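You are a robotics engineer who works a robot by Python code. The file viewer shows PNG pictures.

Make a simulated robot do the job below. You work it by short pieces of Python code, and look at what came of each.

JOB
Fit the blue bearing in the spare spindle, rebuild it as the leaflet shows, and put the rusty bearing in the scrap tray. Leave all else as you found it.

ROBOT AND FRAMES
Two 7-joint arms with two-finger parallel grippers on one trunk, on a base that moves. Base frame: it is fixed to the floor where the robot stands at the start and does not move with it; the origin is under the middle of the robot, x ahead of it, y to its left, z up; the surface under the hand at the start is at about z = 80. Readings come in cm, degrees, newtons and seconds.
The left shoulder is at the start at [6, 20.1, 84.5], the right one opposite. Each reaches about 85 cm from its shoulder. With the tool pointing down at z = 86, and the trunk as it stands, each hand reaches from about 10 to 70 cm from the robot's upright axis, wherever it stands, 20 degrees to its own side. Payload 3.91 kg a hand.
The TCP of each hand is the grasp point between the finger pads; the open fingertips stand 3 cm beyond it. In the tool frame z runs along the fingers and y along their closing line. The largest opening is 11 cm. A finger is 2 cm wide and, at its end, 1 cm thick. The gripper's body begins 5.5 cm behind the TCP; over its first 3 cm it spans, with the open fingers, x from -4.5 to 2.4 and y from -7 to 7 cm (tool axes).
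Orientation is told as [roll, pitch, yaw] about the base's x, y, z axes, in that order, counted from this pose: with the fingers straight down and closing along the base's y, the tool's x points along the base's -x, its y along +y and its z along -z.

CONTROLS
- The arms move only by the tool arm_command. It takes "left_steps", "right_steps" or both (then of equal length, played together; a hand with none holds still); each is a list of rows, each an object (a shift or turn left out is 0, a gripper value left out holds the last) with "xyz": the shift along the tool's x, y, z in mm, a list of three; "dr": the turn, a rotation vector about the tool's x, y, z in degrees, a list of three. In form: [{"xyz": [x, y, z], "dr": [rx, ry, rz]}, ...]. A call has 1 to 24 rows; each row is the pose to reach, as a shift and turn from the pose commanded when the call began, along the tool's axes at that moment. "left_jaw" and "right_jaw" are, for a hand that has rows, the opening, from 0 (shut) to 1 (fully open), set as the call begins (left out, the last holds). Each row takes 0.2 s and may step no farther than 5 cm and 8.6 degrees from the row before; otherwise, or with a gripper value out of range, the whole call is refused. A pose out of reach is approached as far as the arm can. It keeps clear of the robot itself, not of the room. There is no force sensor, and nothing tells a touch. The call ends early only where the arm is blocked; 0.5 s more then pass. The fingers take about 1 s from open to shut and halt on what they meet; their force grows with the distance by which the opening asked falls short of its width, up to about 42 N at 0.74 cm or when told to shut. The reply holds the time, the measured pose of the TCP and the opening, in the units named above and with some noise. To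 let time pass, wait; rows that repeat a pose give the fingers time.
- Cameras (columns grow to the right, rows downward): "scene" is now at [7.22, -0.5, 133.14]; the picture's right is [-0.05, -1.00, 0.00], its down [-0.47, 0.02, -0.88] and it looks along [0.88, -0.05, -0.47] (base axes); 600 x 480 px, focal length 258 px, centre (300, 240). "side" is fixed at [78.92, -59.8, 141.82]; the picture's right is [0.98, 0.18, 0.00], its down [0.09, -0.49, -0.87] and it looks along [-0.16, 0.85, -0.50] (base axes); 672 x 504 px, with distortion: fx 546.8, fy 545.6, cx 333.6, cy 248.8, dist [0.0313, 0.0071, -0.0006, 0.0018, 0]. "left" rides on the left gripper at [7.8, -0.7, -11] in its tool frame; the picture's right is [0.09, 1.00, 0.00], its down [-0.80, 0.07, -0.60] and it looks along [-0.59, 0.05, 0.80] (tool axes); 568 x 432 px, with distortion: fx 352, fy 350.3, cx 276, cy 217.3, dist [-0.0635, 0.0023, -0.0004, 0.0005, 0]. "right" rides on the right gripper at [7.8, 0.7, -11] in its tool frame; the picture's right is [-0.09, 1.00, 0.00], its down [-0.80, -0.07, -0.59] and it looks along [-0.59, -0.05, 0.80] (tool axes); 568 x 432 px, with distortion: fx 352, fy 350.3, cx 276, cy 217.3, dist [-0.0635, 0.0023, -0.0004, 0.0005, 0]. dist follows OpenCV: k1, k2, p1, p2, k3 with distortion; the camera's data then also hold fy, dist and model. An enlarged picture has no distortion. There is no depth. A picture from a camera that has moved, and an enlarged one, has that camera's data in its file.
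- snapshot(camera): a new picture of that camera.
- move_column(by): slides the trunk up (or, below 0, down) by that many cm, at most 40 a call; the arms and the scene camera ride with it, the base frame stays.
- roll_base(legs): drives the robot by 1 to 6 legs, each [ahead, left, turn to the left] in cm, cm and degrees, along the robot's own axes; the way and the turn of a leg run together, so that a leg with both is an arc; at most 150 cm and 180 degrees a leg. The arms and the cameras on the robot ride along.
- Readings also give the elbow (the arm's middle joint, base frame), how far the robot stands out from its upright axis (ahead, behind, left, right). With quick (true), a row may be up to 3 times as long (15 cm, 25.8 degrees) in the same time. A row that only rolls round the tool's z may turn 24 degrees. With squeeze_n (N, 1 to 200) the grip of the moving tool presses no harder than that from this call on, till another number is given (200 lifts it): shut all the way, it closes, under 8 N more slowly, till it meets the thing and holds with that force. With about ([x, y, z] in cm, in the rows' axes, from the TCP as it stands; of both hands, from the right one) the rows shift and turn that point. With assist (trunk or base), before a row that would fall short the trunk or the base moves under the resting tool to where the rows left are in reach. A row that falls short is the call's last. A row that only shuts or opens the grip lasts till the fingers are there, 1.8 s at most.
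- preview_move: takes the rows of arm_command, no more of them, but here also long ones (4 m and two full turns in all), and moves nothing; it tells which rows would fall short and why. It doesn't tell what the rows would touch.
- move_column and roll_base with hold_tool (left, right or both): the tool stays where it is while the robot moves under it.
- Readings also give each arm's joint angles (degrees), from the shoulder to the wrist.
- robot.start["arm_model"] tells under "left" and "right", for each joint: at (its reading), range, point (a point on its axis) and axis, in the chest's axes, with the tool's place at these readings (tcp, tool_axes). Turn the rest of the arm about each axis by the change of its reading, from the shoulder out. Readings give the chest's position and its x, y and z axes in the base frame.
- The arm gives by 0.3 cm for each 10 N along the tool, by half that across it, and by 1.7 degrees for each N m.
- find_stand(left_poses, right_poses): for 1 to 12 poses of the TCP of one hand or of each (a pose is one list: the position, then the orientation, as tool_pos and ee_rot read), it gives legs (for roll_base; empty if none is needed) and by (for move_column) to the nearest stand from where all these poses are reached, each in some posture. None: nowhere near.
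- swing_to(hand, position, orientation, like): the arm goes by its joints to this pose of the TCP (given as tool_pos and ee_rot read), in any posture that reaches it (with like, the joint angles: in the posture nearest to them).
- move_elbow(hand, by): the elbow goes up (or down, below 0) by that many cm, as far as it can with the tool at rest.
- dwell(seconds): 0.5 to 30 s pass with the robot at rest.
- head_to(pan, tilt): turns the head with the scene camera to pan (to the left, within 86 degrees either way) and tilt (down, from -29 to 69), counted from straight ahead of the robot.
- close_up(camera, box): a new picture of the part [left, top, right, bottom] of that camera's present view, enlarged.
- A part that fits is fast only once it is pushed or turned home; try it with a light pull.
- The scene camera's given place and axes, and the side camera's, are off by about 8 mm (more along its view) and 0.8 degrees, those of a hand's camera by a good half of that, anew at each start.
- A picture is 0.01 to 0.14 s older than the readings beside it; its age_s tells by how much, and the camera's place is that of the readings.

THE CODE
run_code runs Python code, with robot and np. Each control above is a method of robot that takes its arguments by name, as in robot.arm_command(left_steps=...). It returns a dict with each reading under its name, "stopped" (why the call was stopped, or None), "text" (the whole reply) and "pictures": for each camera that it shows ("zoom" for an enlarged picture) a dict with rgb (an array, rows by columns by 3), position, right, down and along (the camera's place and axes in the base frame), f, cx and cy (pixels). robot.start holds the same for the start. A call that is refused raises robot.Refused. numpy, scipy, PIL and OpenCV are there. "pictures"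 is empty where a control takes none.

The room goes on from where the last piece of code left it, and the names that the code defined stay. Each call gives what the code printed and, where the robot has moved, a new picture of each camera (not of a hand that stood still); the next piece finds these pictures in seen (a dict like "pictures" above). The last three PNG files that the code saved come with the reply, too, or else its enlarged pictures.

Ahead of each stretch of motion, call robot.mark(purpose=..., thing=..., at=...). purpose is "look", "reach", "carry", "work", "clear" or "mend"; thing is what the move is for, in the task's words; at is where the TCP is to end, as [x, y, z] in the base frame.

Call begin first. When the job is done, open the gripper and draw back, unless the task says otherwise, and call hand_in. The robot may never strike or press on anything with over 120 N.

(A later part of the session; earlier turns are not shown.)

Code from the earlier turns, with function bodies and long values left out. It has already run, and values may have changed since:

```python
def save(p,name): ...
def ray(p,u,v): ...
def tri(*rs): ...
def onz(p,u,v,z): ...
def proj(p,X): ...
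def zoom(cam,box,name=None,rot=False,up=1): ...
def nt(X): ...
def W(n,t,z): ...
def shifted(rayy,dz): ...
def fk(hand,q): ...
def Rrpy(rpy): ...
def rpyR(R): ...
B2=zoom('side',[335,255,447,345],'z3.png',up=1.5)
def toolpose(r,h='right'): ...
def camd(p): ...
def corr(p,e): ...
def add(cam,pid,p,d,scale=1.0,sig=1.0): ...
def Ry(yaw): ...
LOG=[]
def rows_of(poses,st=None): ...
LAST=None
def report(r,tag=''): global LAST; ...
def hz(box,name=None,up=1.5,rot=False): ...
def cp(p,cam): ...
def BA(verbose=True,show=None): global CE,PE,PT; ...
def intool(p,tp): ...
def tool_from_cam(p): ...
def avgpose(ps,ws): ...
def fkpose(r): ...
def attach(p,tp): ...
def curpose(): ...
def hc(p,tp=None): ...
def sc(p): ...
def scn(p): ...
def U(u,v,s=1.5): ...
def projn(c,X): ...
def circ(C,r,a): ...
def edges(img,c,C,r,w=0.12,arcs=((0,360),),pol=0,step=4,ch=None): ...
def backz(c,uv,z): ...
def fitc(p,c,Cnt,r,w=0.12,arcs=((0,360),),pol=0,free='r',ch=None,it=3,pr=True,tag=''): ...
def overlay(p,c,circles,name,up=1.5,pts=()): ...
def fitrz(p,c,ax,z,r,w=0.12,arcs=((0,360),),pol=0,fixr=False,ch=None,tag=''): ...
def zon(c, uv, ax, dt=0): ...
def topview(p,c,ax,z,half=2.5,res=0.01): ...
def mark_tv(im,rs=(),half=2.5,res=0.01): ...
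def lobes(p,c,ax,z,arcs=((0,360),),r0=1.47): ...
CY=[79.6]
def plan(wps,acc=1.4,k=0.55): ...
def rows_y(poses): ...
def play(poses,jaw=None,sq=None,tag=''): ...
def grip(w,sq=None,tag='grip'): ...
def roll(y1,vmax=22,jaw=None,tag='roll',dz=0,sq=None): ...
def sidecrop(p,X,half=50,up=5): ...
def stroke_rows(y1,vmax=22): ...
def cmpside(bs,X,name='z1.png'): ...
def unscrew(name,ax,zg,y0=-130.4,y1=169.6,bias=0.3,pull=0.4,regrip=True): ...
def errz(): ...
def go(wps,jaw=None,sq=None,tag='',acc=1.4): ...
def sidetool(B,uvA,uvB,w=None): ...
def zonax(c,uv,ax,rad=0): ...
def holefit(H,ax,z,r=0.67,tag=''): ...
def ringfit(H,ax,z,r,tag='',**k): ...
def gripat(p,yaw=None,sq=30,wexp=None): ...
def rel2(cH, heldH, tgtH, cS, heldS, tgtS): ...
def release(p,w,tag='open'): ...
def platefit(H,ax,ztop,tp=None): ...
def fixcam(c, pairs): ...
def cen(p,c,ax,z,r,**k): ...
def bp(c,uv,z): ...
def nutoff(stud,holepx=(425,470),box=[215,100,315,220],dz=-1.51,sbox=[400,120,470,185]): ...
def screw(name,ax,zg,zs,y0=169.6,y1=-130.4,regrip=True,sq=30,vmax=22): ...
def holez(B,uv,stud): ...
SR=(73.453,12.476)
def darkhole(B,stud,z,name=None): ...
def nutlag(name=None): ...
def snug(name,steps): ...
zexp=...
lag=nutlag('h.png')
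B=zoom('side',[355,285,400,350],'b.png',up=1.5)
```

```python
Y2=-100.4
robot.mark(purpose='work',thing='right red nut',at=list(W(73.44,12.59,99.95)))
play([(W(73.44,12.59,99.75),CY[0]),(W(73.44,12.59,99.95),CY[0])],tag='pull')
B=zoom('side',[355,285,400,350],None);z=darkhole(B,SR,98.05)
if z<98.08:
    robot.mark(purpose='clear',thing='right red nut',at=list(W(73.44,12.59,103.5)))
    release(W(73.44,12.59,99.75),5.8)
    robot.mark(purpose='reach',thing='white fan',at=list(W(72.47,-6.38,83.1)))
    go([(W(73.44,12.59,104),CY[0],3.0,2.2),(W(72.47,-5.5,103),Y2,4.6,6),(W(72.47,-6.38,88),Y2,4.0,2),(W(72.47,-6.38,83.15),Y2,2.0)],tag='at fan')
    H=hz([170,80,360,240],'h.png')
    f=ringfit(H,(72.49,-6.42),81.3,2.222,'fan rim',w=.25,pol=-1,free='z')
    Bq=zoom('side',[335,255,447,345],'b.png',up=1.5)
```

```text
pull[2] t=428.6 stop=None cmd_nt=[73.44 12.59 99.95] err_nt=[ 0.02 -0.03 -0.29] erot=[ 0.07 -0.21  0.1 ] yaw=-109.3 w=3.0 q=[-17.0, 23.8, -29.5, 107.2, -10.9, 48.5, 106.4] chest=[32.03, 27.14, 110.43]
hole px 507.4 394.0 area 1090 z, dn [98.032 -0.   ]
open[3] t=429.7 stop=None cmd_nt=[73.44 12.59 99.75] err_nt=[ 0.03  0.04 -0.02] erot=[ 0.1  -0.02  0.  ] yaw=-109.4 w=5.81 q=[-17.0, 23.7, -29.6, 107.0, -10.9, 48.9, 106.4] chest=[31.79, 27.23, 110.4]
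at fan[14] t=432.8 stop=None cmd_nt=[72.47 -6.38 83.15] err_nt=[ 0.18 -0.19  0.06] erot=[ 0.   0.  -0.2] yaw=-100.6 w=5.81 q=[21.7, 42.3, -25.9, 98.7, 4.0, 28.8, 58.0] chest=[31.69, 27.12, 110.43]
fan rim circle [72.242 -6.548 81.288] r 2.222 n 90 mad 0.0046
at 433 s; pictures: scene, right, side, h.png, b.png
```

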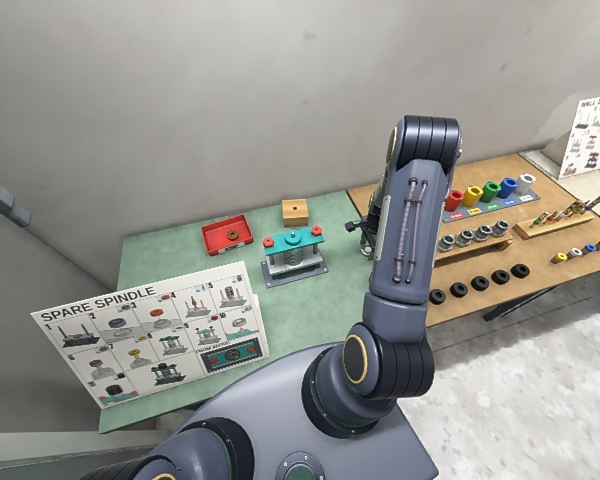

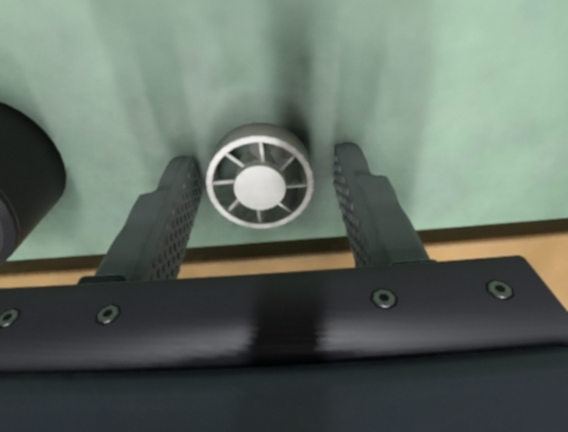

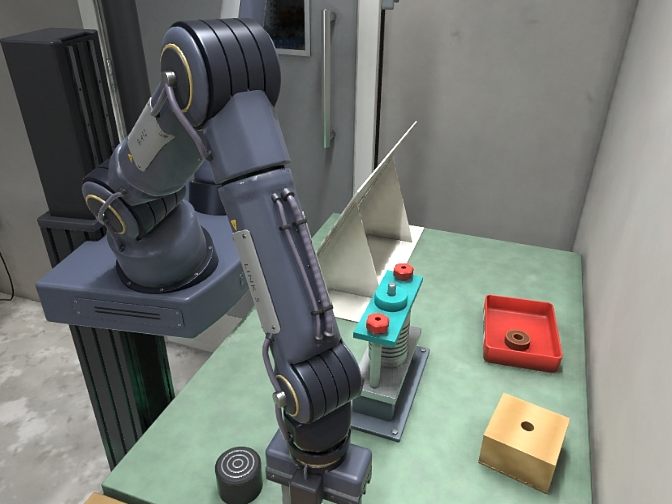

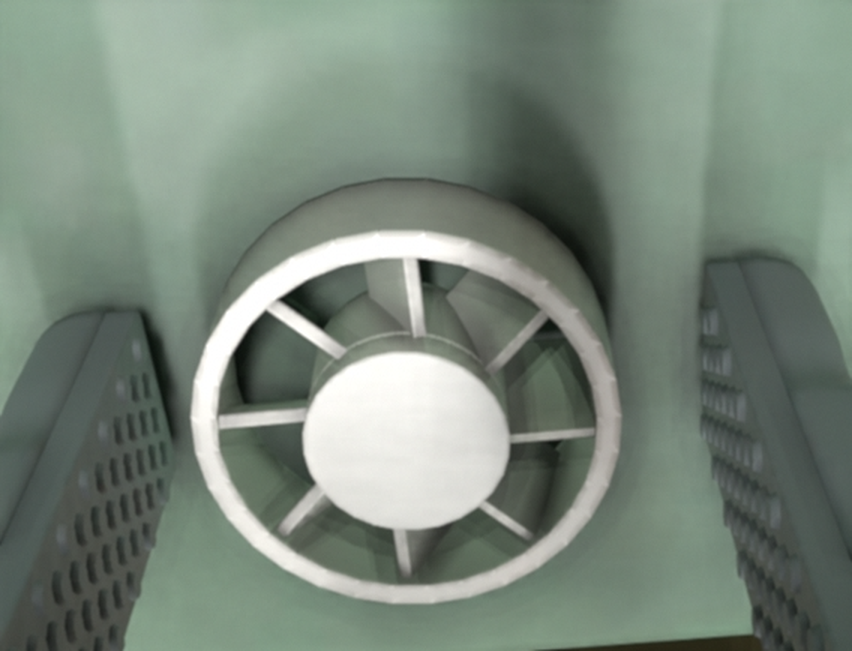

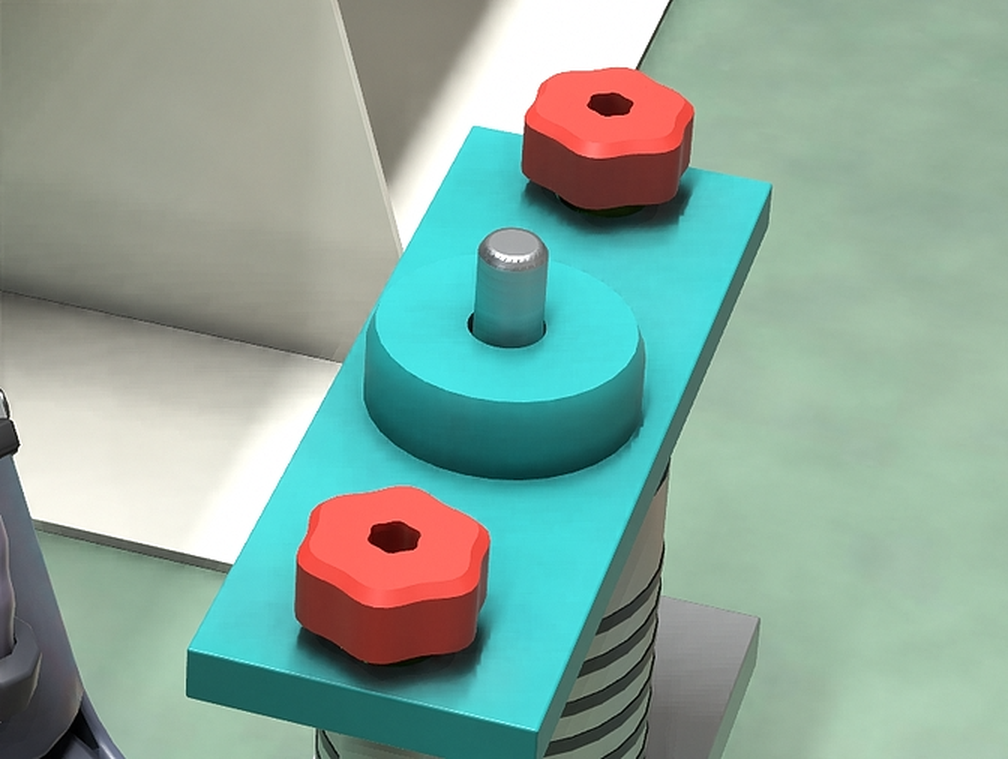

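```python
robot.mark(purpose='reach',thing='white fan',at=list(W(72.27,-6.5,83.05)))
gripat(W(72.27,-6.5,83.05),sq=30,wexp=4.4)
H=hz([170,80,360,240],'h0.png')
f=ringfit(H,(72.27,-6.5),81.3,2.222,'fan rim',w=.25,pol=-1,free='z');print(nt(curpose()[0]))
if 4.15<LAST['right_grip_width']<4.5:
    robot.mark(purpose='carry',thing='white fan',at=list(W(73.45,19.55,103.1)))
    go([(W(72.27,-6.5,90),Y2,4.0,3),(W(72.5,-3,105.5),Y2,4.6,6),(W(73.45,19.55,105.5),Y2,4.6,1.8),(W(73.45,19.55,103.1),Y2,1.2)],tag='carry fan')
    H=hz([170,80,360,240],'h.png');tp=nt(curpose()[0])
    fH=ringfit(H,tp[:2],tp[2]-1.87,2.222,'fan rim',w=.25,pol=-1,free='z')
    B=zoom('side',[360,245,425,320],'b.png',up=1.5)
```

```text
grip[4] t=434.2 stop=None cmd_nt=[72.27 -6.5  83.05] err_nt=[-0.03 -0.11  0.  ] erot=[ 0.1  0.2 -0.2] yaw=-100.6 w=4.34 q=[22.0, 42.1, -25.9, 98.9, 3.9, 28.8, 57.7] chest=[31.68, 27.12, 110.43]
fan rim circle [72.322 -6.538 81.306] r 2.222 n 90 mad 0.005
[72.27 -6.5  83.17]
carry fan[14] t=437.4 stop=None cmd_nt=[ 73.45  19.55 103.1 ] err_nt=[-0.11 -0.11 -0.09] erot=[ 0.1  0.3 -0.2] yaw=-100.6 w=4.29 q=[-24.7, 23.8, -25.2, 104.0, -12.2, 55.4, 109.2] chest=[31.83, 27.18, 110.3]
fan rim circle [ 73.455  19.543 101.403] r 2.222 n 90 mad 0.0076
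at 437 s; pictures: scene, right, side, h0.png, h.png, b.png
```

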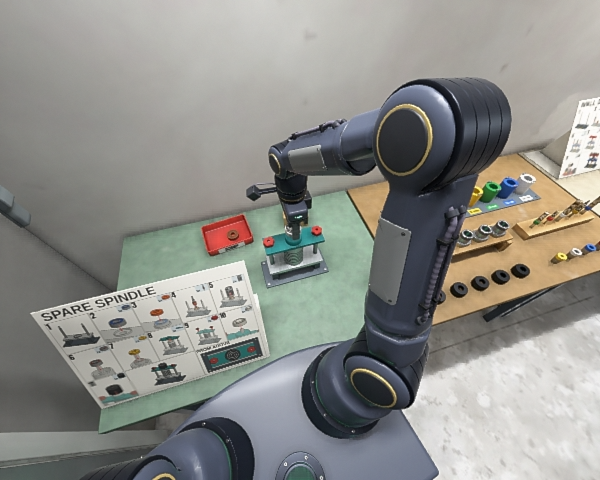

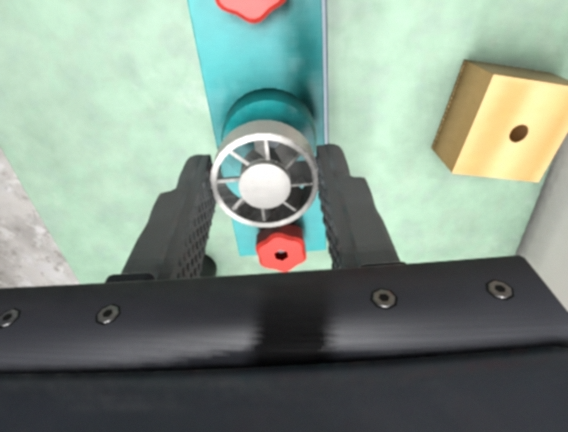

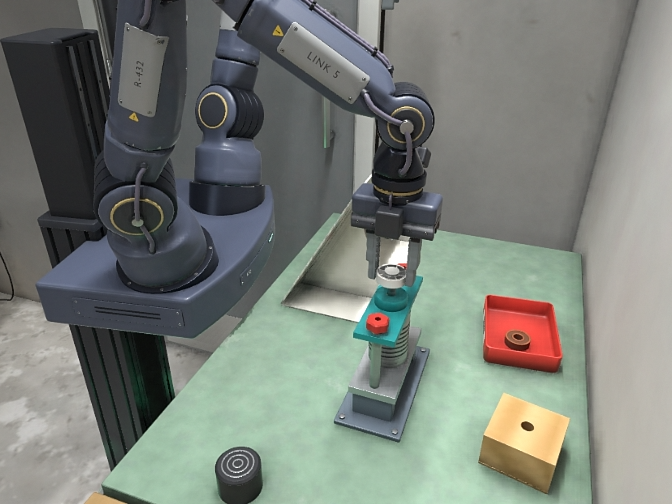

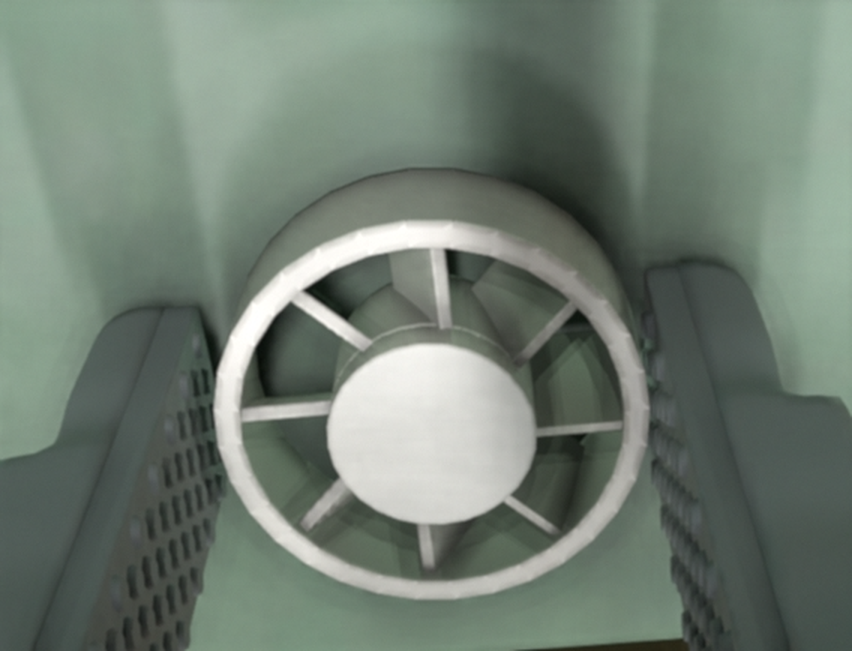

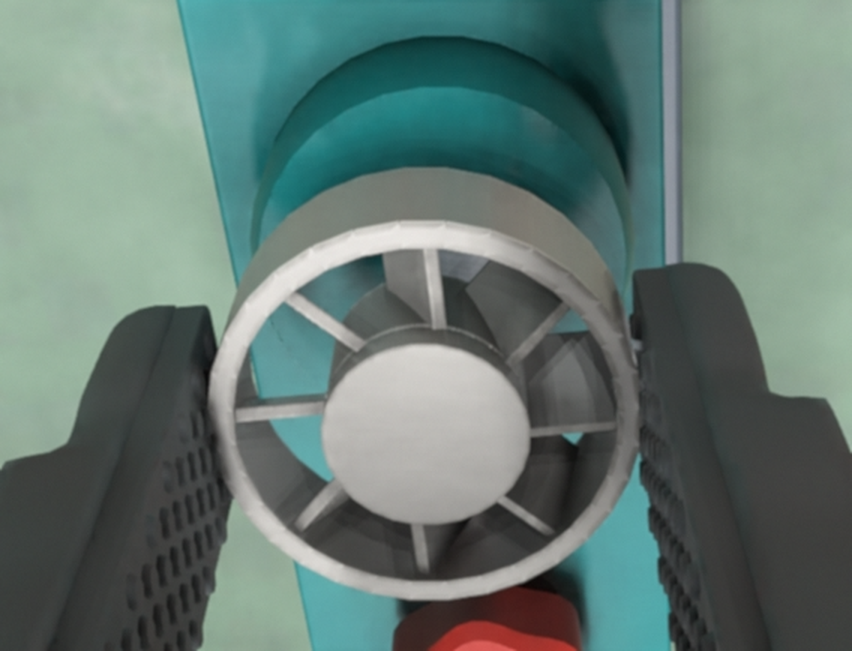

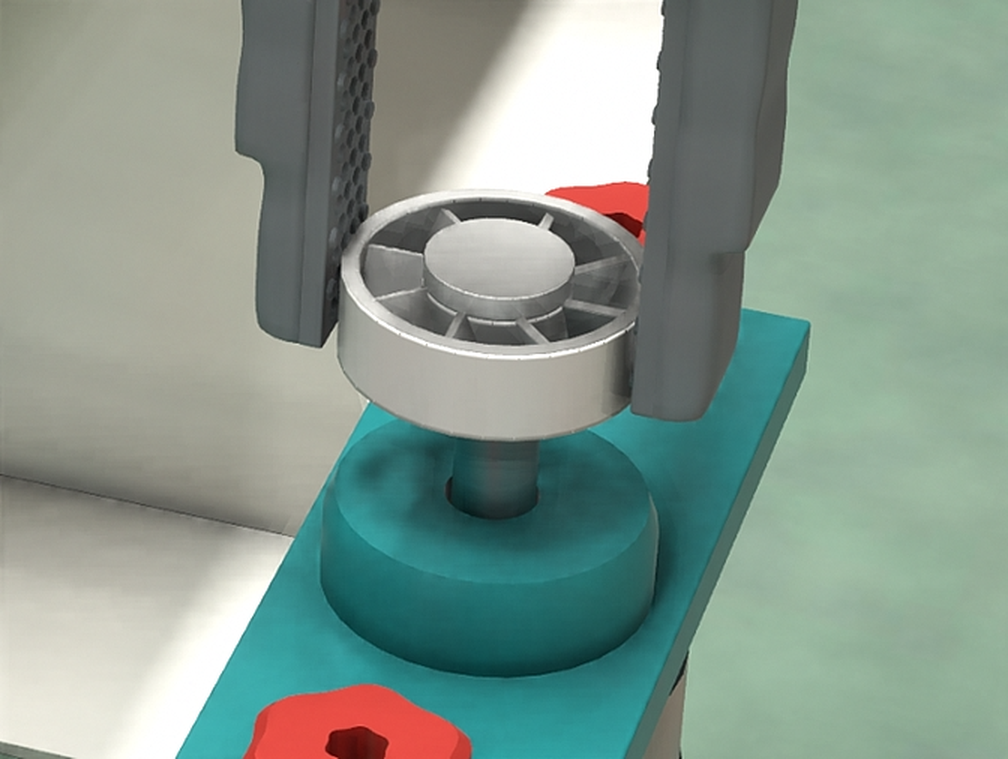

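```python
Bq=Bq if 'Bq' in globals() else None
cq=sc(Bq)
bq,rq=fitc(Bq,cq,(73.41,19.47,97.6),2.3,w=.2,arcs=((170,370),),tag='boss top (free view)')
sq_,_=fitc(Bq,cq,(73.41,19.47,99.32),.45,w=.12,tag='shaft top (free view)')
bb,rb=fitc(Bq,cq,(73.41,19.47,96.14),2.4,w=.2,arcs=((200,360),),tag='boss foot (free view)')
def fanoff(arcs=((20,160),)):
    H=hz([170,70,360,240],'h.png');tp=nt(curpose()[0]);cH=hc(H)
    fH,_=ringfit(H,tp[:2],tp[2]-1.85,2.222,'fan rim H',w=.25,pol=-1,free='z')
    bH,_=fitc(H,cH,(73.5,19.55,97.6),rq,w=.25,arcs=arcs,free='',tag='boss H')
    bH2,_=fitc(H,cH,(73.5,19.55,96.14),rb,w=.25,arcs=((45,135),),free='',tag='boss foot H')
    B=zoom('side',[360,245,425,320],'b.png',up=1.5);cS=sc(B)
    fS,_=fitc(B,cS,(73.38,19.47,fH[2]-0.1),1.12,w=.25,free='r',tag='hub S') if False else (None,None)
    return H,cH,fH,bH,bH2,B,cS
H,cH,fH,bH,bH2,B,cS=fanoff()
hubH,rh=fitc(H,cH,(fH[0],fH[1],fH[2]+0.22),1.05,w=.15,pol=-1,tag='hub H')
hubS=bp(cS,(499,258),fH[2]+0.22);print('hub S',hubS)
print('hand offset',(fH-bH)[:2],(fH-bH2)[:2])
rel2(cH,hubH,bH,cS,hubS,bq)
```

```text
boss top (free view) circle [73.384 19.465 97.6  ] r 2.24 n 50 mad 0.0044
shaft top (free view) circle [73.408 19.486 99.32 ] r 0.446 n 90 mad 0.0086
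boss foot (free view) circle [73.399 19.409 96.14 ] r 2.381 n 40 mad 0.003
fan rim H circle [ 73.455  19.543 101.402] r 2.222 n 90 mad 0.0069
boss H circle [73.557 19.547 97.6  ] r 2.24 n 35 mad 0.0043
boss foot H circle [73.557 19.559 96.14 ] r 2.381 n 23 mad 0.0041
hub H circle [ 73.449  19.548 101.622] r 1.053 n 90 mad 0.0043
hub S [ 73.307  19.28  101.622]
hand offset [-0.103 -0.004] [-0.103 -0.016]
held z 101.536 offset hand [-0.116 -0.051] side [-0.109 -0.051]
at 437 s; pictures: h.png, b.png
```

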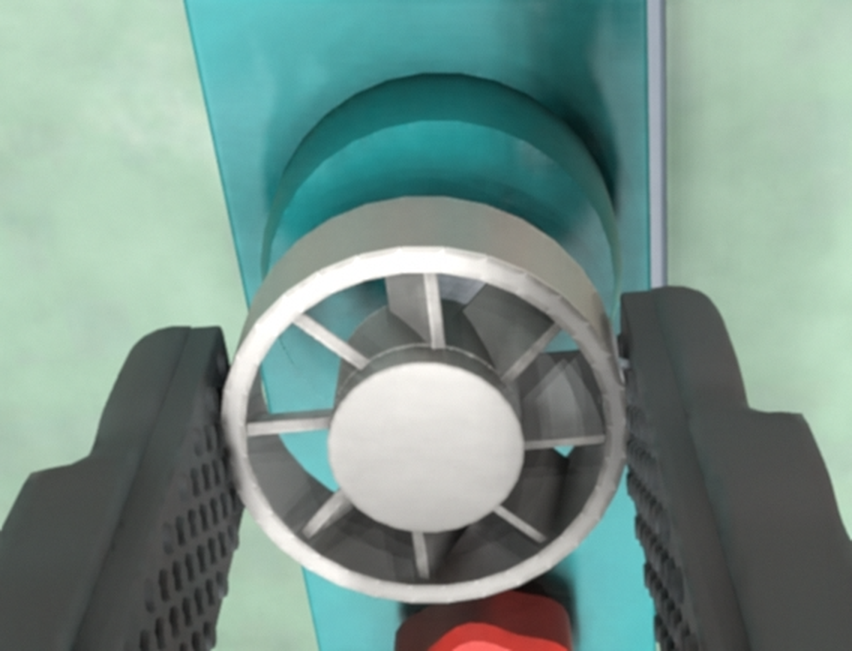

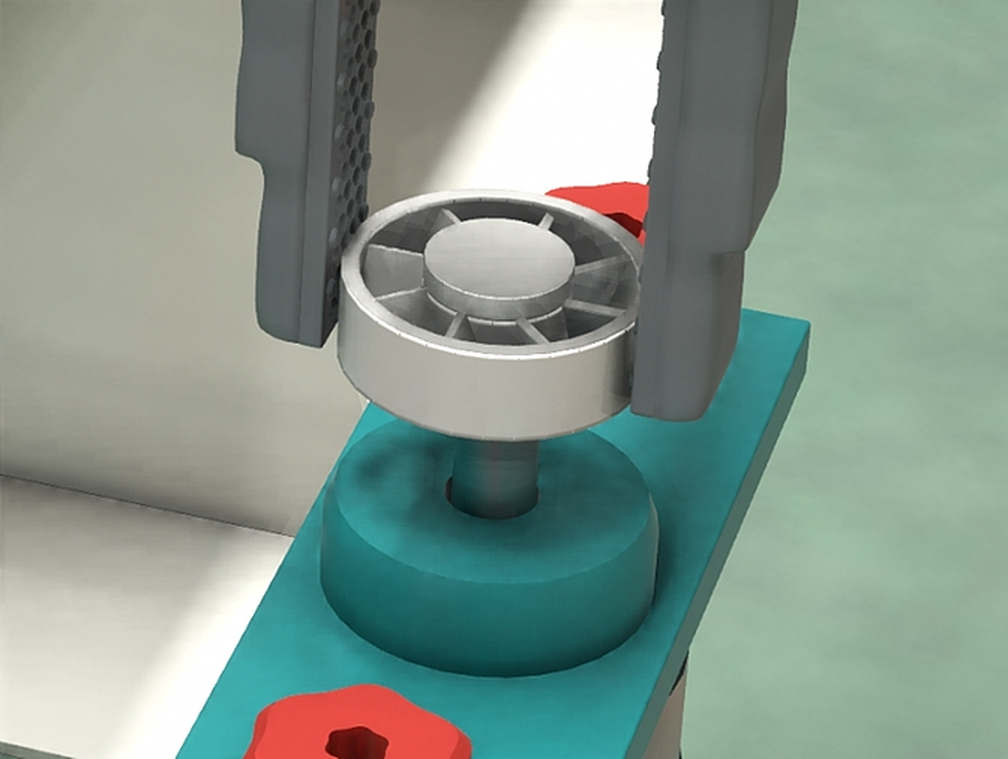

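```python
robot.mark(purpose='carry',thing='white fan',at=list(W(73.56,19.6,101.3)))
go([(W(73.56,19.6,102.6),Y2,0.4)],tag='align')
H,cH,fH,bH,bH2,B,cS=fanoff(arcs=((35,145),))
hubH,rh=fitc(H,cH,(fH[0],fH[1],fH[2]+0.22),1.05,w=.15,pol=-1,tag='hub H')
hubS,_=fitc(B,cS,(73.4,19.47,fH[2]+0.17),1.053,w=.2,arcs=((10,170),),pol=-1,free='',tag='hub S')
print('hand offset',(fH-bH)[:2],(fH-bH2)[:2])
o,z=rel2(cH,hubH,bH,cS,hubS,bq)
```

```text
align[2] t=438.1 stop=None cmd_nt=[ 73.56  19.6  102.6 ] err_nt=[-0.03 -0.04 -0.03] erot=[ 0.1  0.3 -0.2] yaw=-100.6 w=4.29 q=[-24.3, 24.6, -25.1, 103.9, -11.9, 54.7, 109.0] chest=[31.84, 27.18, 110.3]
fan rim H circle [ 73.564  19.593 100.901] r 2.222 n 90 mad 0.0076
boss H circle [73.498 19.592 97.6  ] r 2.24 n 28 mad 0.0036
boss foot H circle [73.5   19.605 96.14 ] r 2.381 n 23 mad 0.0041
hub H circle [ 73.559  19.598 101.121] r 1.053 n 90 mad 0.0043
hub S circle [ 73.427  19.495 101.071] r 1.053 n 40 mad 0.0041
hand offset [0.066 0.001] [ 0.063 -0.012]
held z 101.096 offset hand [ 0.059 -0.009] side [ 0.052 -0.009]
at 438 s; pictures: scene, right, side, h.png, b.png
```

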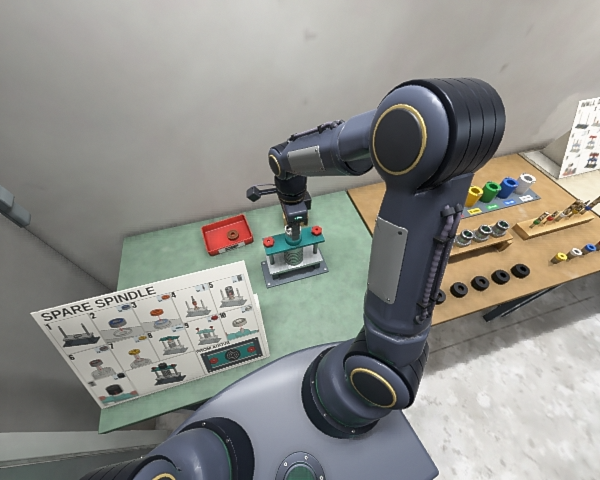

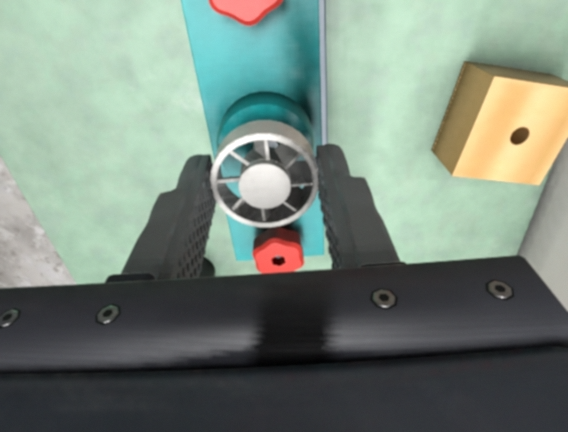

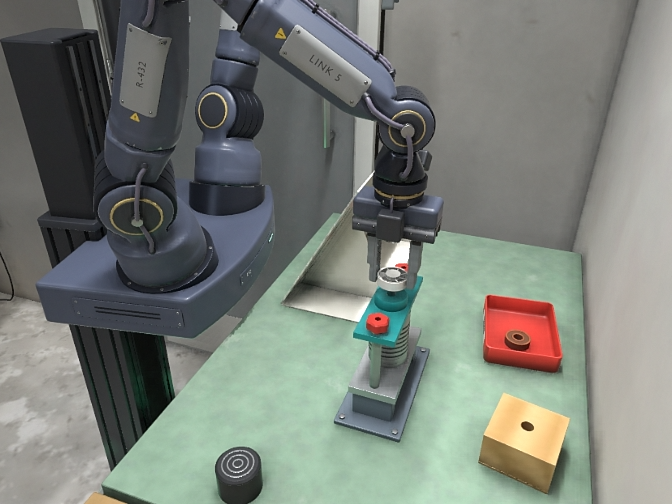

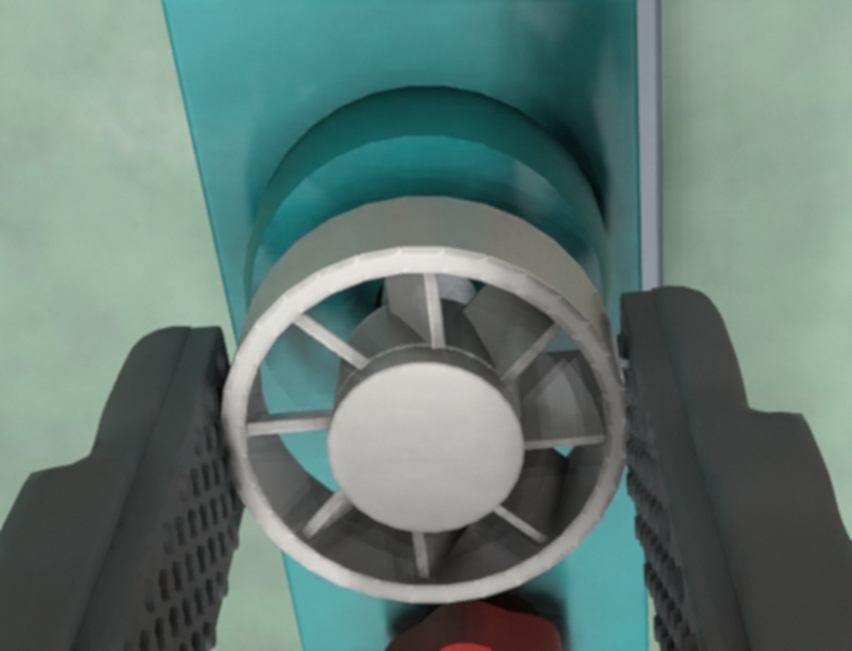

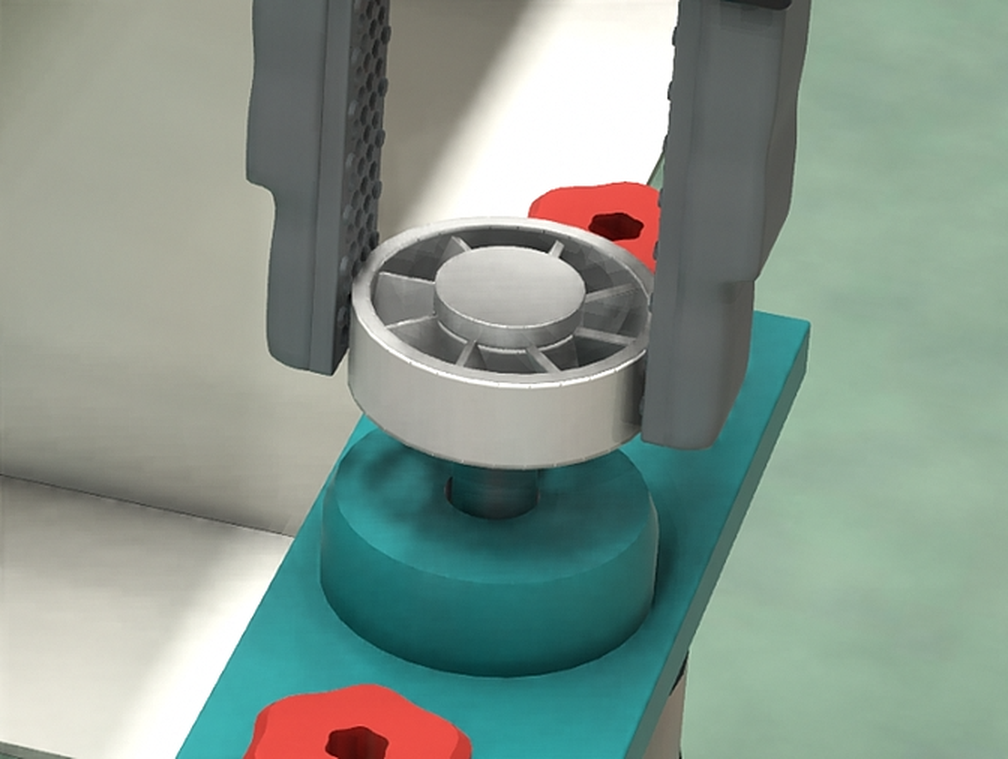

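```python
def hubz(zg,name='b.png'):
    B=zoom('side',[360,245,425,320],name,up=1.5);cS=sc(B)
    h,_=fitc(B,cS,(73.41,19.48,zg),1.053,w=.3,arcs=((10,170),),pol=-1,free='',tag='hub S')
    X=W(*h);d=X-cS['position'];s=(19.48-nt(cS['position'])[1])/nt(d)[1];P=nt(cS['position']+d*s);print('hub on axis',P);return P[2]
robot.mark(purpose='work',thing='white fan',at=list(W(73.53,19.61,100.9)))
go([(W(73.54,19.61,101.85),Y2,0.35)],tag='enter')
z=hubz(100.35)
if errz()<0.3 and z<100.5:
    go([(W(73.53,19.61,100.9),Y2,0.3)],tag='home')
    z=hubz(99.7)
H=hz([170,70,360,240],'h.png');tp=nt(curpose()[0])
fH,_=ringfit(H,tp[:2],tp[2]-1.82,2.222,'fan rim H',w=.25,pol=-1,free='z');print(fH-tp)
```

```text
enter[3] t=439.0 stop=None cmd_nt=[ 73.54  19.61 101.85] err_nt=[ 0.03 -0.15  0.25] erot=[ 0.   0.3 -0.2] yaw=-100.6 w=4.29 q=[-24.2, 25.2, -25.1, 104.2, -11.9, 53.9, 109.1] chest=[31.82, 27.17, 110.3]
hub S circle [ 73.385  19.863 100.35 ] r 1.053 n 40 mad 0.0029
hub on axis [ 73.474  19.48  100.598]
fan rim H circle [ 73.539  19.595 100.138] r 2.222 n 90 mad 0.0082
[-0.001 -0.015 -1.832]
at 439 s; pictures: scene, right, side, b.png, h.png
```

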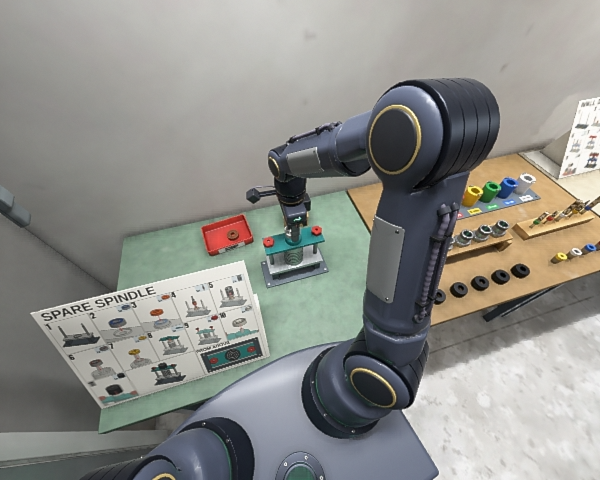

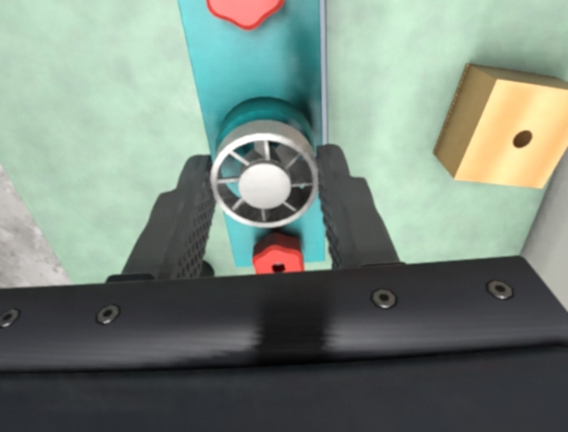

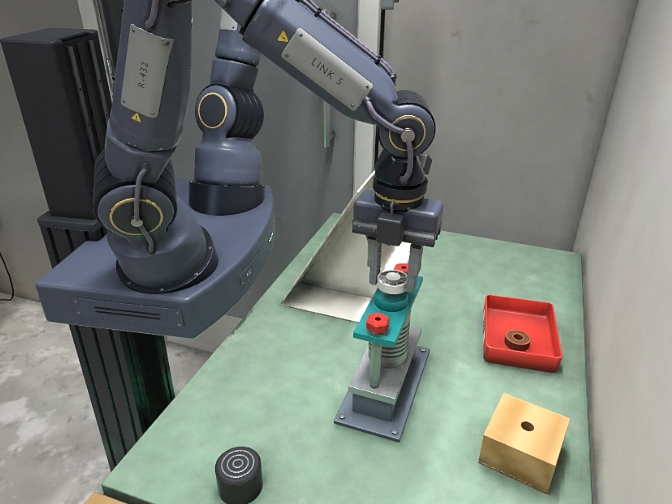

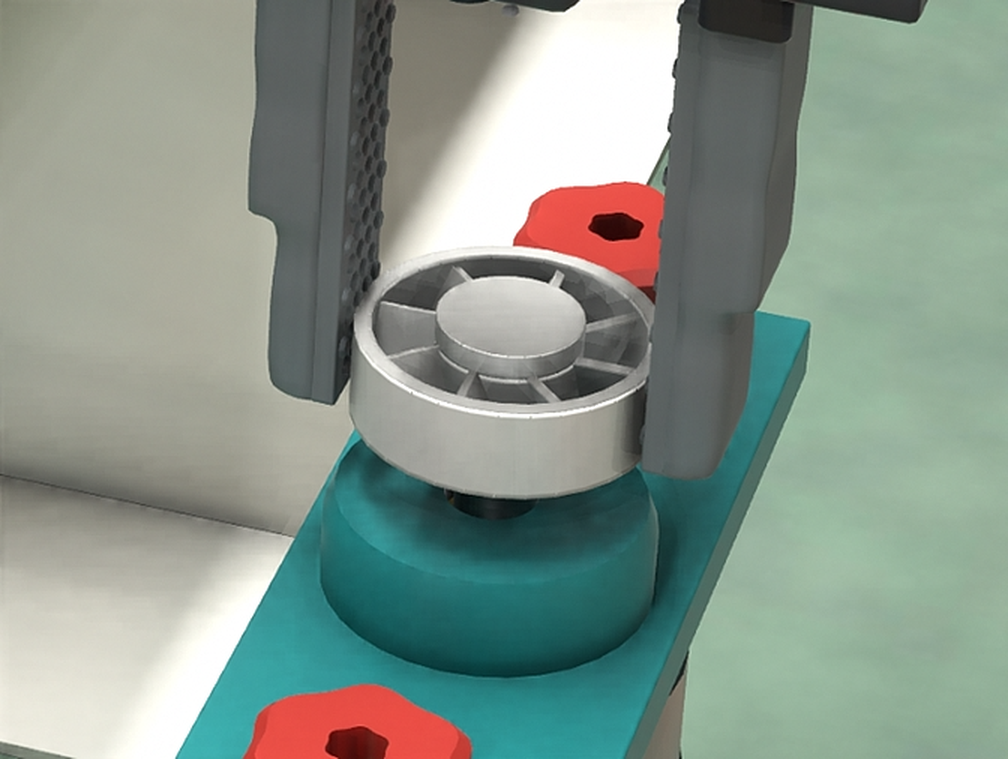

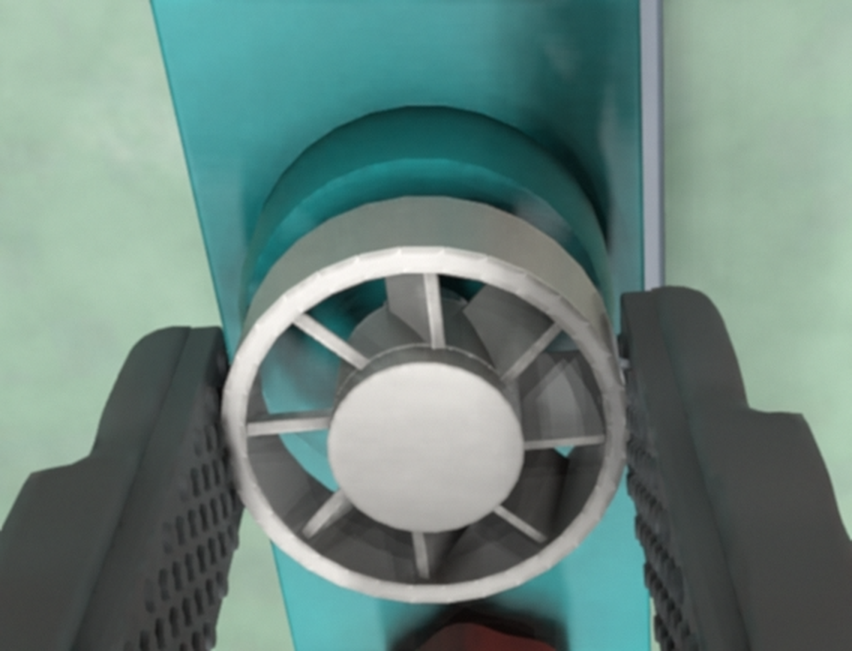

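```python
go([(W(73.48,19.61,101.3),Y2,0.3)],tag='slide')
z=hubz(99.95)
if errz()<0.35:
    go([(W(73.48,19.61,100.85),Y2,0.25)],tag='home')
    z=hubz(99.7)
H=hz([170,70,360,240],'h.png');tp=nt(curpose()[0])
fH,_=ringfit(H,tp[:2],tp[2]-1.82,2.222,'fan rim H',w=.25,pol=-1,free='z');print(fH-tp)
```

```text
slide[2] t=439.9 stop=None cmd_nt=[ 73.48  19.61 101.3 ] err_nt=[ 0.05 -0.08  0.19] erot=[ 0.   0.3 -0.2] yaw=-100.6 w=4.29 q=[-23.9, 25.8, -25.1, 104.6, -11.8, 52.8, 109.0] chest=[31.83, 27.17, 110.3]
hub S circle [73.451 19.524 99.95 ] r 1.053 n 40 mad 0.0049
hub on axis [73.462 19.48  99.979]
home[2] t=440.6 stop=None cmd_nt=[ 73.48  19.61 100.85] err_nt=[ 0.06 -0.03  0.43] erot=[-0.1  0.3 -0.2] yaw=-100.6 w=4.29 q=[-23.7, 26.3, -25.1, 104.5, -11.7, 52.6, 108.9] chest=[31.7, 27.26, 110.39]
hub S circle [73.449 19.498 99.7  ] r 1.053 n 40 mad 0.0027
hub on axis [73.453 19.48  99.712]
fan rim H circle [73.476 19.594 99.136] r 2.222 n 90 mad 0.0067
[-0.004 -0.016 -1.834]
at 441 s; pictures: scene, right, side, b.png, h.png
```

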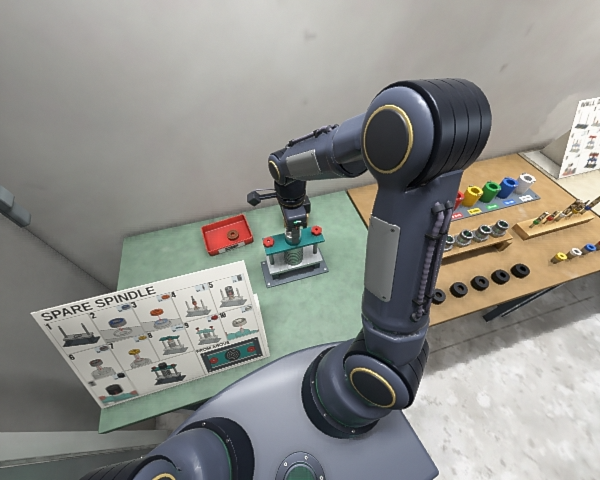

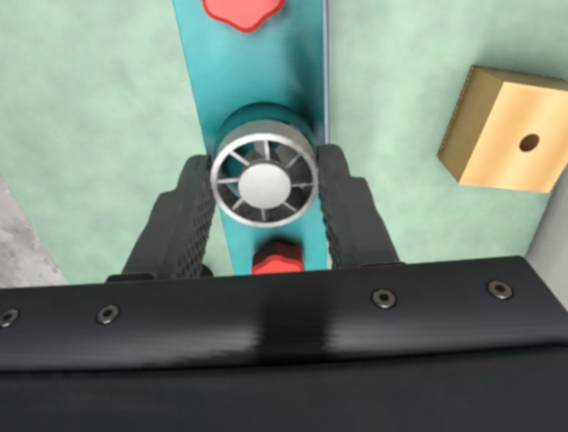

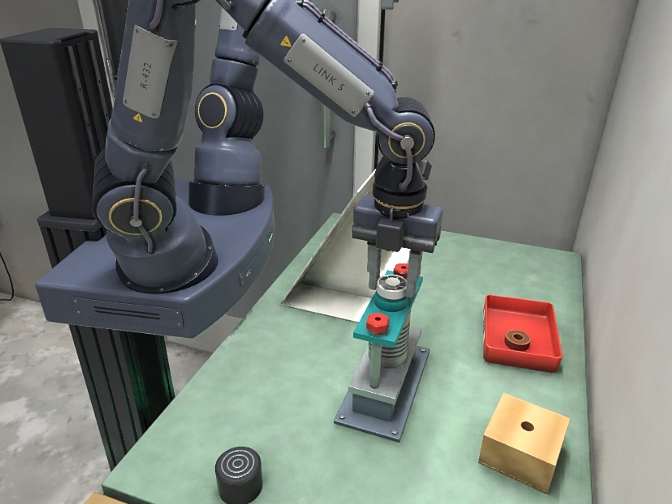

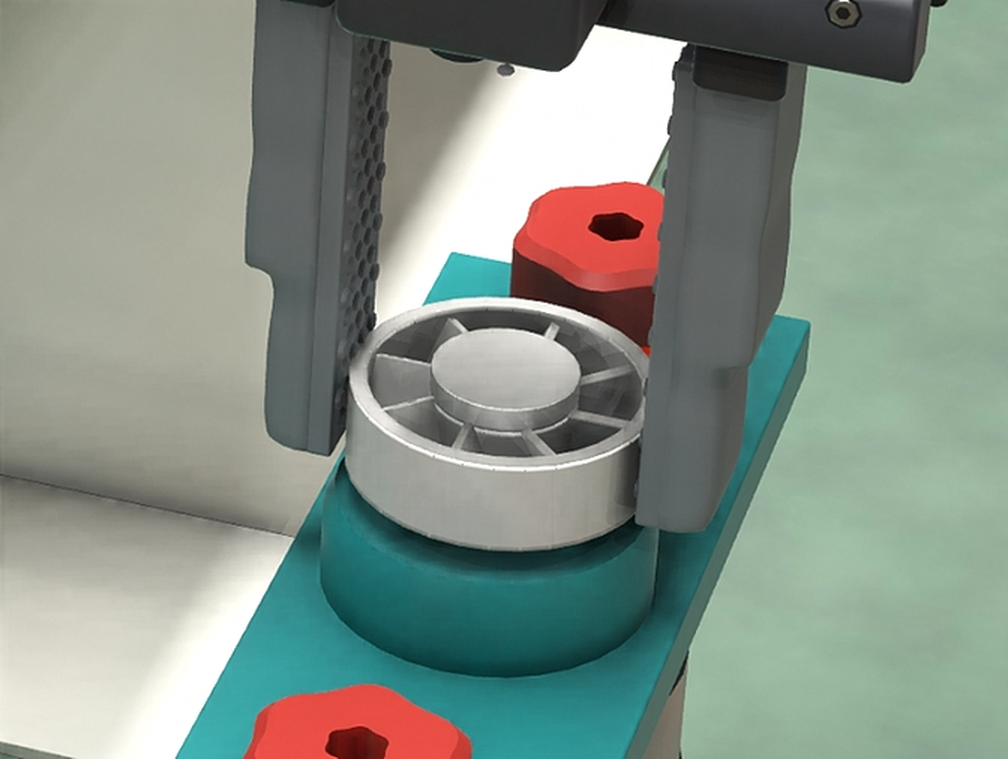

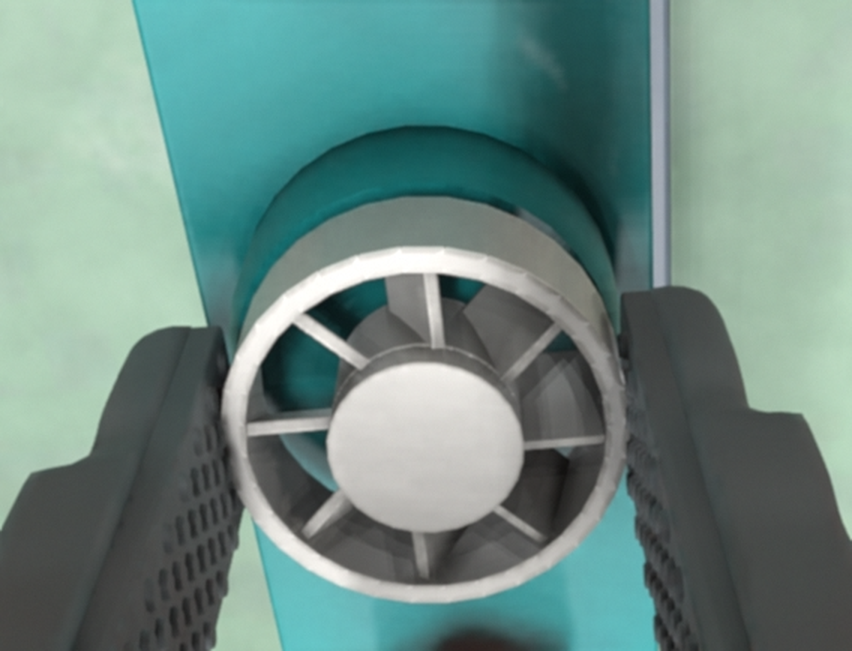

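```python
for i,L in enumerate(LOG[:24]): print(i,L[0],nt(L[1]).round(2),nt(L[3]-L[1]).round(2),L[5])
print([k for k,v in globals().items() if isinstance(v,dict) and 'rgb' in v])
print(holez(B2,(515,222),(73.41,19.48)))
```

```text
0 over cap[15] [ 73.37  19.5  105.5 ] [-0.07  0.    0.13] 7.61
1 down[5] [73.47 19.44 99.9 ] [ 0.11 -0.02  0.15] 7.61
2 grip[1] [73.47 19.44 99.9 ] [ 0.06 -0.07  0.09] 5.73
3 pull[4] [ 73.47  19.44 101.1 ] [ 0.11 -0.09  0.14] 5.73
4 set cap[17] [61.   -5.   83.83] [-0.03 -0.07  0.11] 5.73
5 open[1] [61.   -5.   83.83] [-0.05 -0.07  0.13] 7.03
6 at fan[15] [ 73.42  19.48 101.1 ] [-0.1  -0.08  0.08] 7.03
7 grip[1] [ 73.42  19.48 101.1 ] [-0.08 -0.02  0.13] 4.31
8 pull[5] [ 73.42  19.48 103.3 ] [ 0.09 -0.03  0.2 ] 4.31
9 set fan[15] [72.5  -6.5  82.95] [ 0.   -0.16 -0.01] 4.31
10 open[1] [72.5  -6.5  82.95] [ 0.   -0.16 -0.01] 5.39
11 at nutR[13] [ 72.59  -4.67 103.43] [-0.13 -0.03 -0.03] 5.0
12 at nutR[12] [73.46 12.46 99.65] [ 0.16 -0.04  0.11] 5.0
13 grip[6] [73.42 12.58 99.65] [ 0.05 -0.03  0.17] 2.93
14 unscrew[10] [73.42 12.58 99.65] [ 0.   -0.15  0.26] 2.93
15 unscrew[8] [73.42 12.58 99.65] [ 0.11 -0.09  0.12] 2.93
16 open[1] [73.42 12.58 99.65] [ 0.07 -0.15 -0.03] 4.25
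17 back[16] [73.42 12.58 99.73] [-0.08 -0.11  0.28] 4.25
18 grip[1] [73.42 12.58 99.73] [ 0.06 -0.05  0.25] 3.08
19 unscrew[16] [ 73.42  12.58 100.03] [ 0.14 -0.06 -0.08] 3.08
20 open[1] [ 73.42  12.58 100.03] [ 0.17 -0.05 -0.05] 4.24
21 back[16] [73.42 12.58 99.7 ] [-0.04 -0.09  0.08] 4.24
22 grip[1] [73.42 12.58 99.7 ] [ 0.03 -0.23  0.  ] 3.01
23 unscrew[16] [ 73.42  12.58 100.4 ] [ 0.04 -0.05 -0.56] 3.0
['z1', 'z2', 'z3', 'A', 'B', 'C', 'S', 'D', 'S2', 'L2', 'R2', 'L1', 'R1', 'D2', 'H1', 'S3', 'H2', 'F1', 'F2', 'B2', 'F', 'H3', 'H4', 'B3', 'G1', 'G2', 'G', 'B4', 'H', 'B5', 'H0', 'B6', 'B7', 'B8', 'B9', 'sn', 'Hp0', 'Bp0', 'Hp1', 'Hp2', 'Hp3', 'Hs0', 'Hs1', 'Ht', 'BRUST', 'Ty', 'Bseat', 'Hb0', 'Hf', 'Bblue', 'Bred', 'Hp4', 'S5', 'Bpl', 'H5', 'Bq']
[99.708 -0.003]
at 441 s; pictures: none, as the robot has not moved
```

```python
robot.mark(purpose='work',thing='white fan',at=list(W(73.46,19.61,100.55)))
play([(W(73.46,19.61,100.7),Y2),(W(73.46,19.61,100.55),Y2)],tag='press')
z=hubz(99.7,None)
play([(W(73.46,19.61,z_),Y2) for z_ in (100.9,101.3,101.55)],tag='pull')
z=hubz(99.8)
```

```text
press[2] t=441.3 stop=None cmd_nt=[ 73.46  19.61 100.55] err_nt=[ 0.08 -0.04  0.72] erot=[ 0.   0.2 -0.2] yaw=-100.6 w=4.29 q=[-23.6, 26.3, -25.1, 104.6, -11.7, 52.4, 108.8] chest=[31.68, 27.28, 110.39]
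hub S circle [73.45  19.481 99.7  ] r 1.053 n 40 mad 0.0031
hub on axis [73.45  19.48  99.701]
pull[3] t=442.4 stop=None cmd_nt=[ 73.46  19.61 101.55] err_nt=[-0.01 -0.02  0.07] erot=[ 0.1  0.1 -0.3] yaw=-100.7 w=4.29 q=[-24.0, 25.6, -25.1, 104.6, -11.8, 52.9, 108.9] chest=[31.84, 27.14, 110.32]
hub S circle [73.379 19.841 99.8  ] r 1.053 n 40 mad 0.0025
hub on axis [ 73.463  19.48  100.037]
at 442 s; pictures: scene, right, side, b.png
```

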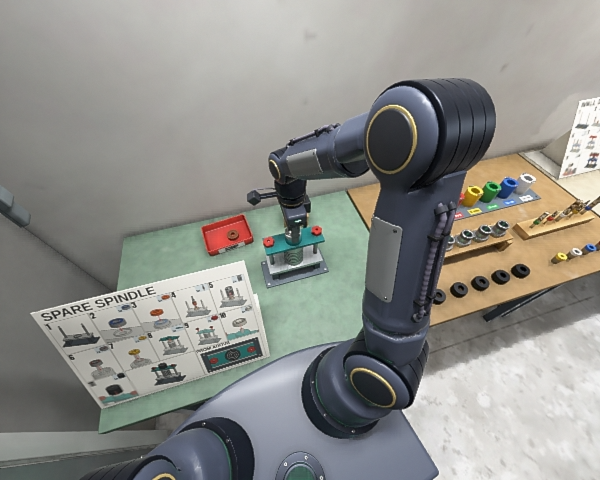

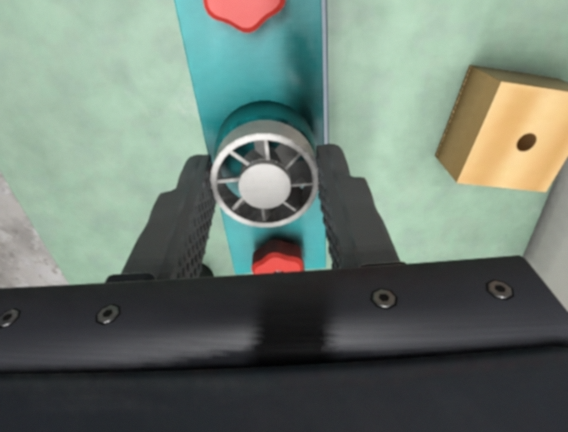

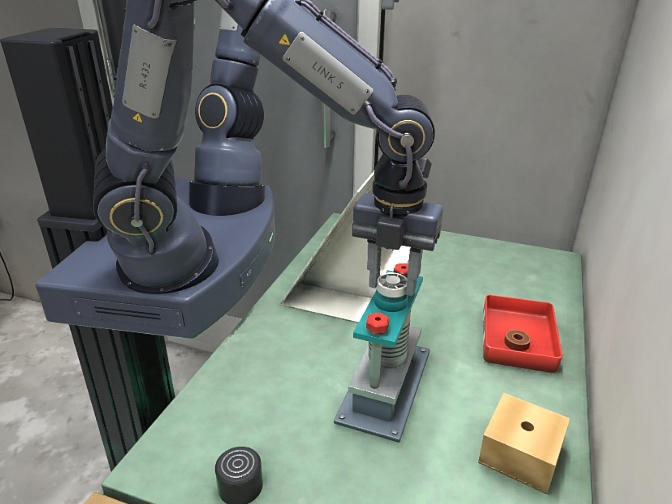

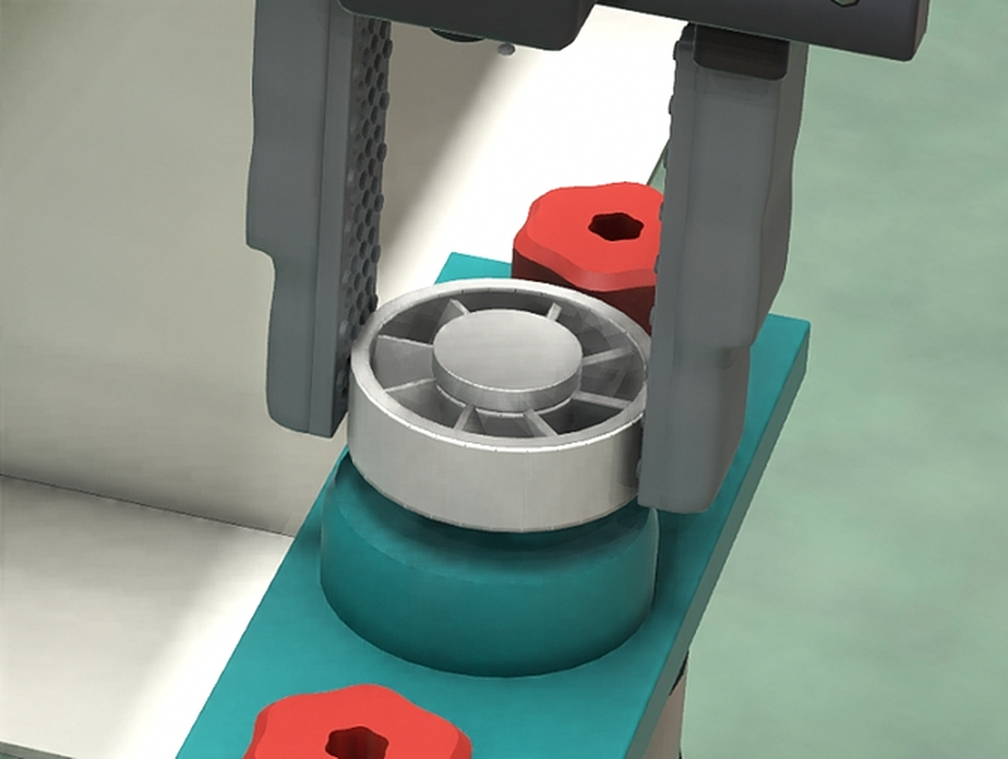

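```python
a=zoom('scene',[185,300,275,370],'l1.png',up=1.5)
b=zoom('scene',[85,355,205,425],'l2.png',up=1.5)
c_=zoom('scene',[30,255,275,430],'l3.png',up=2)
```

```text
at 442 s; pictures: l1.png, l2.png, l3.png
```

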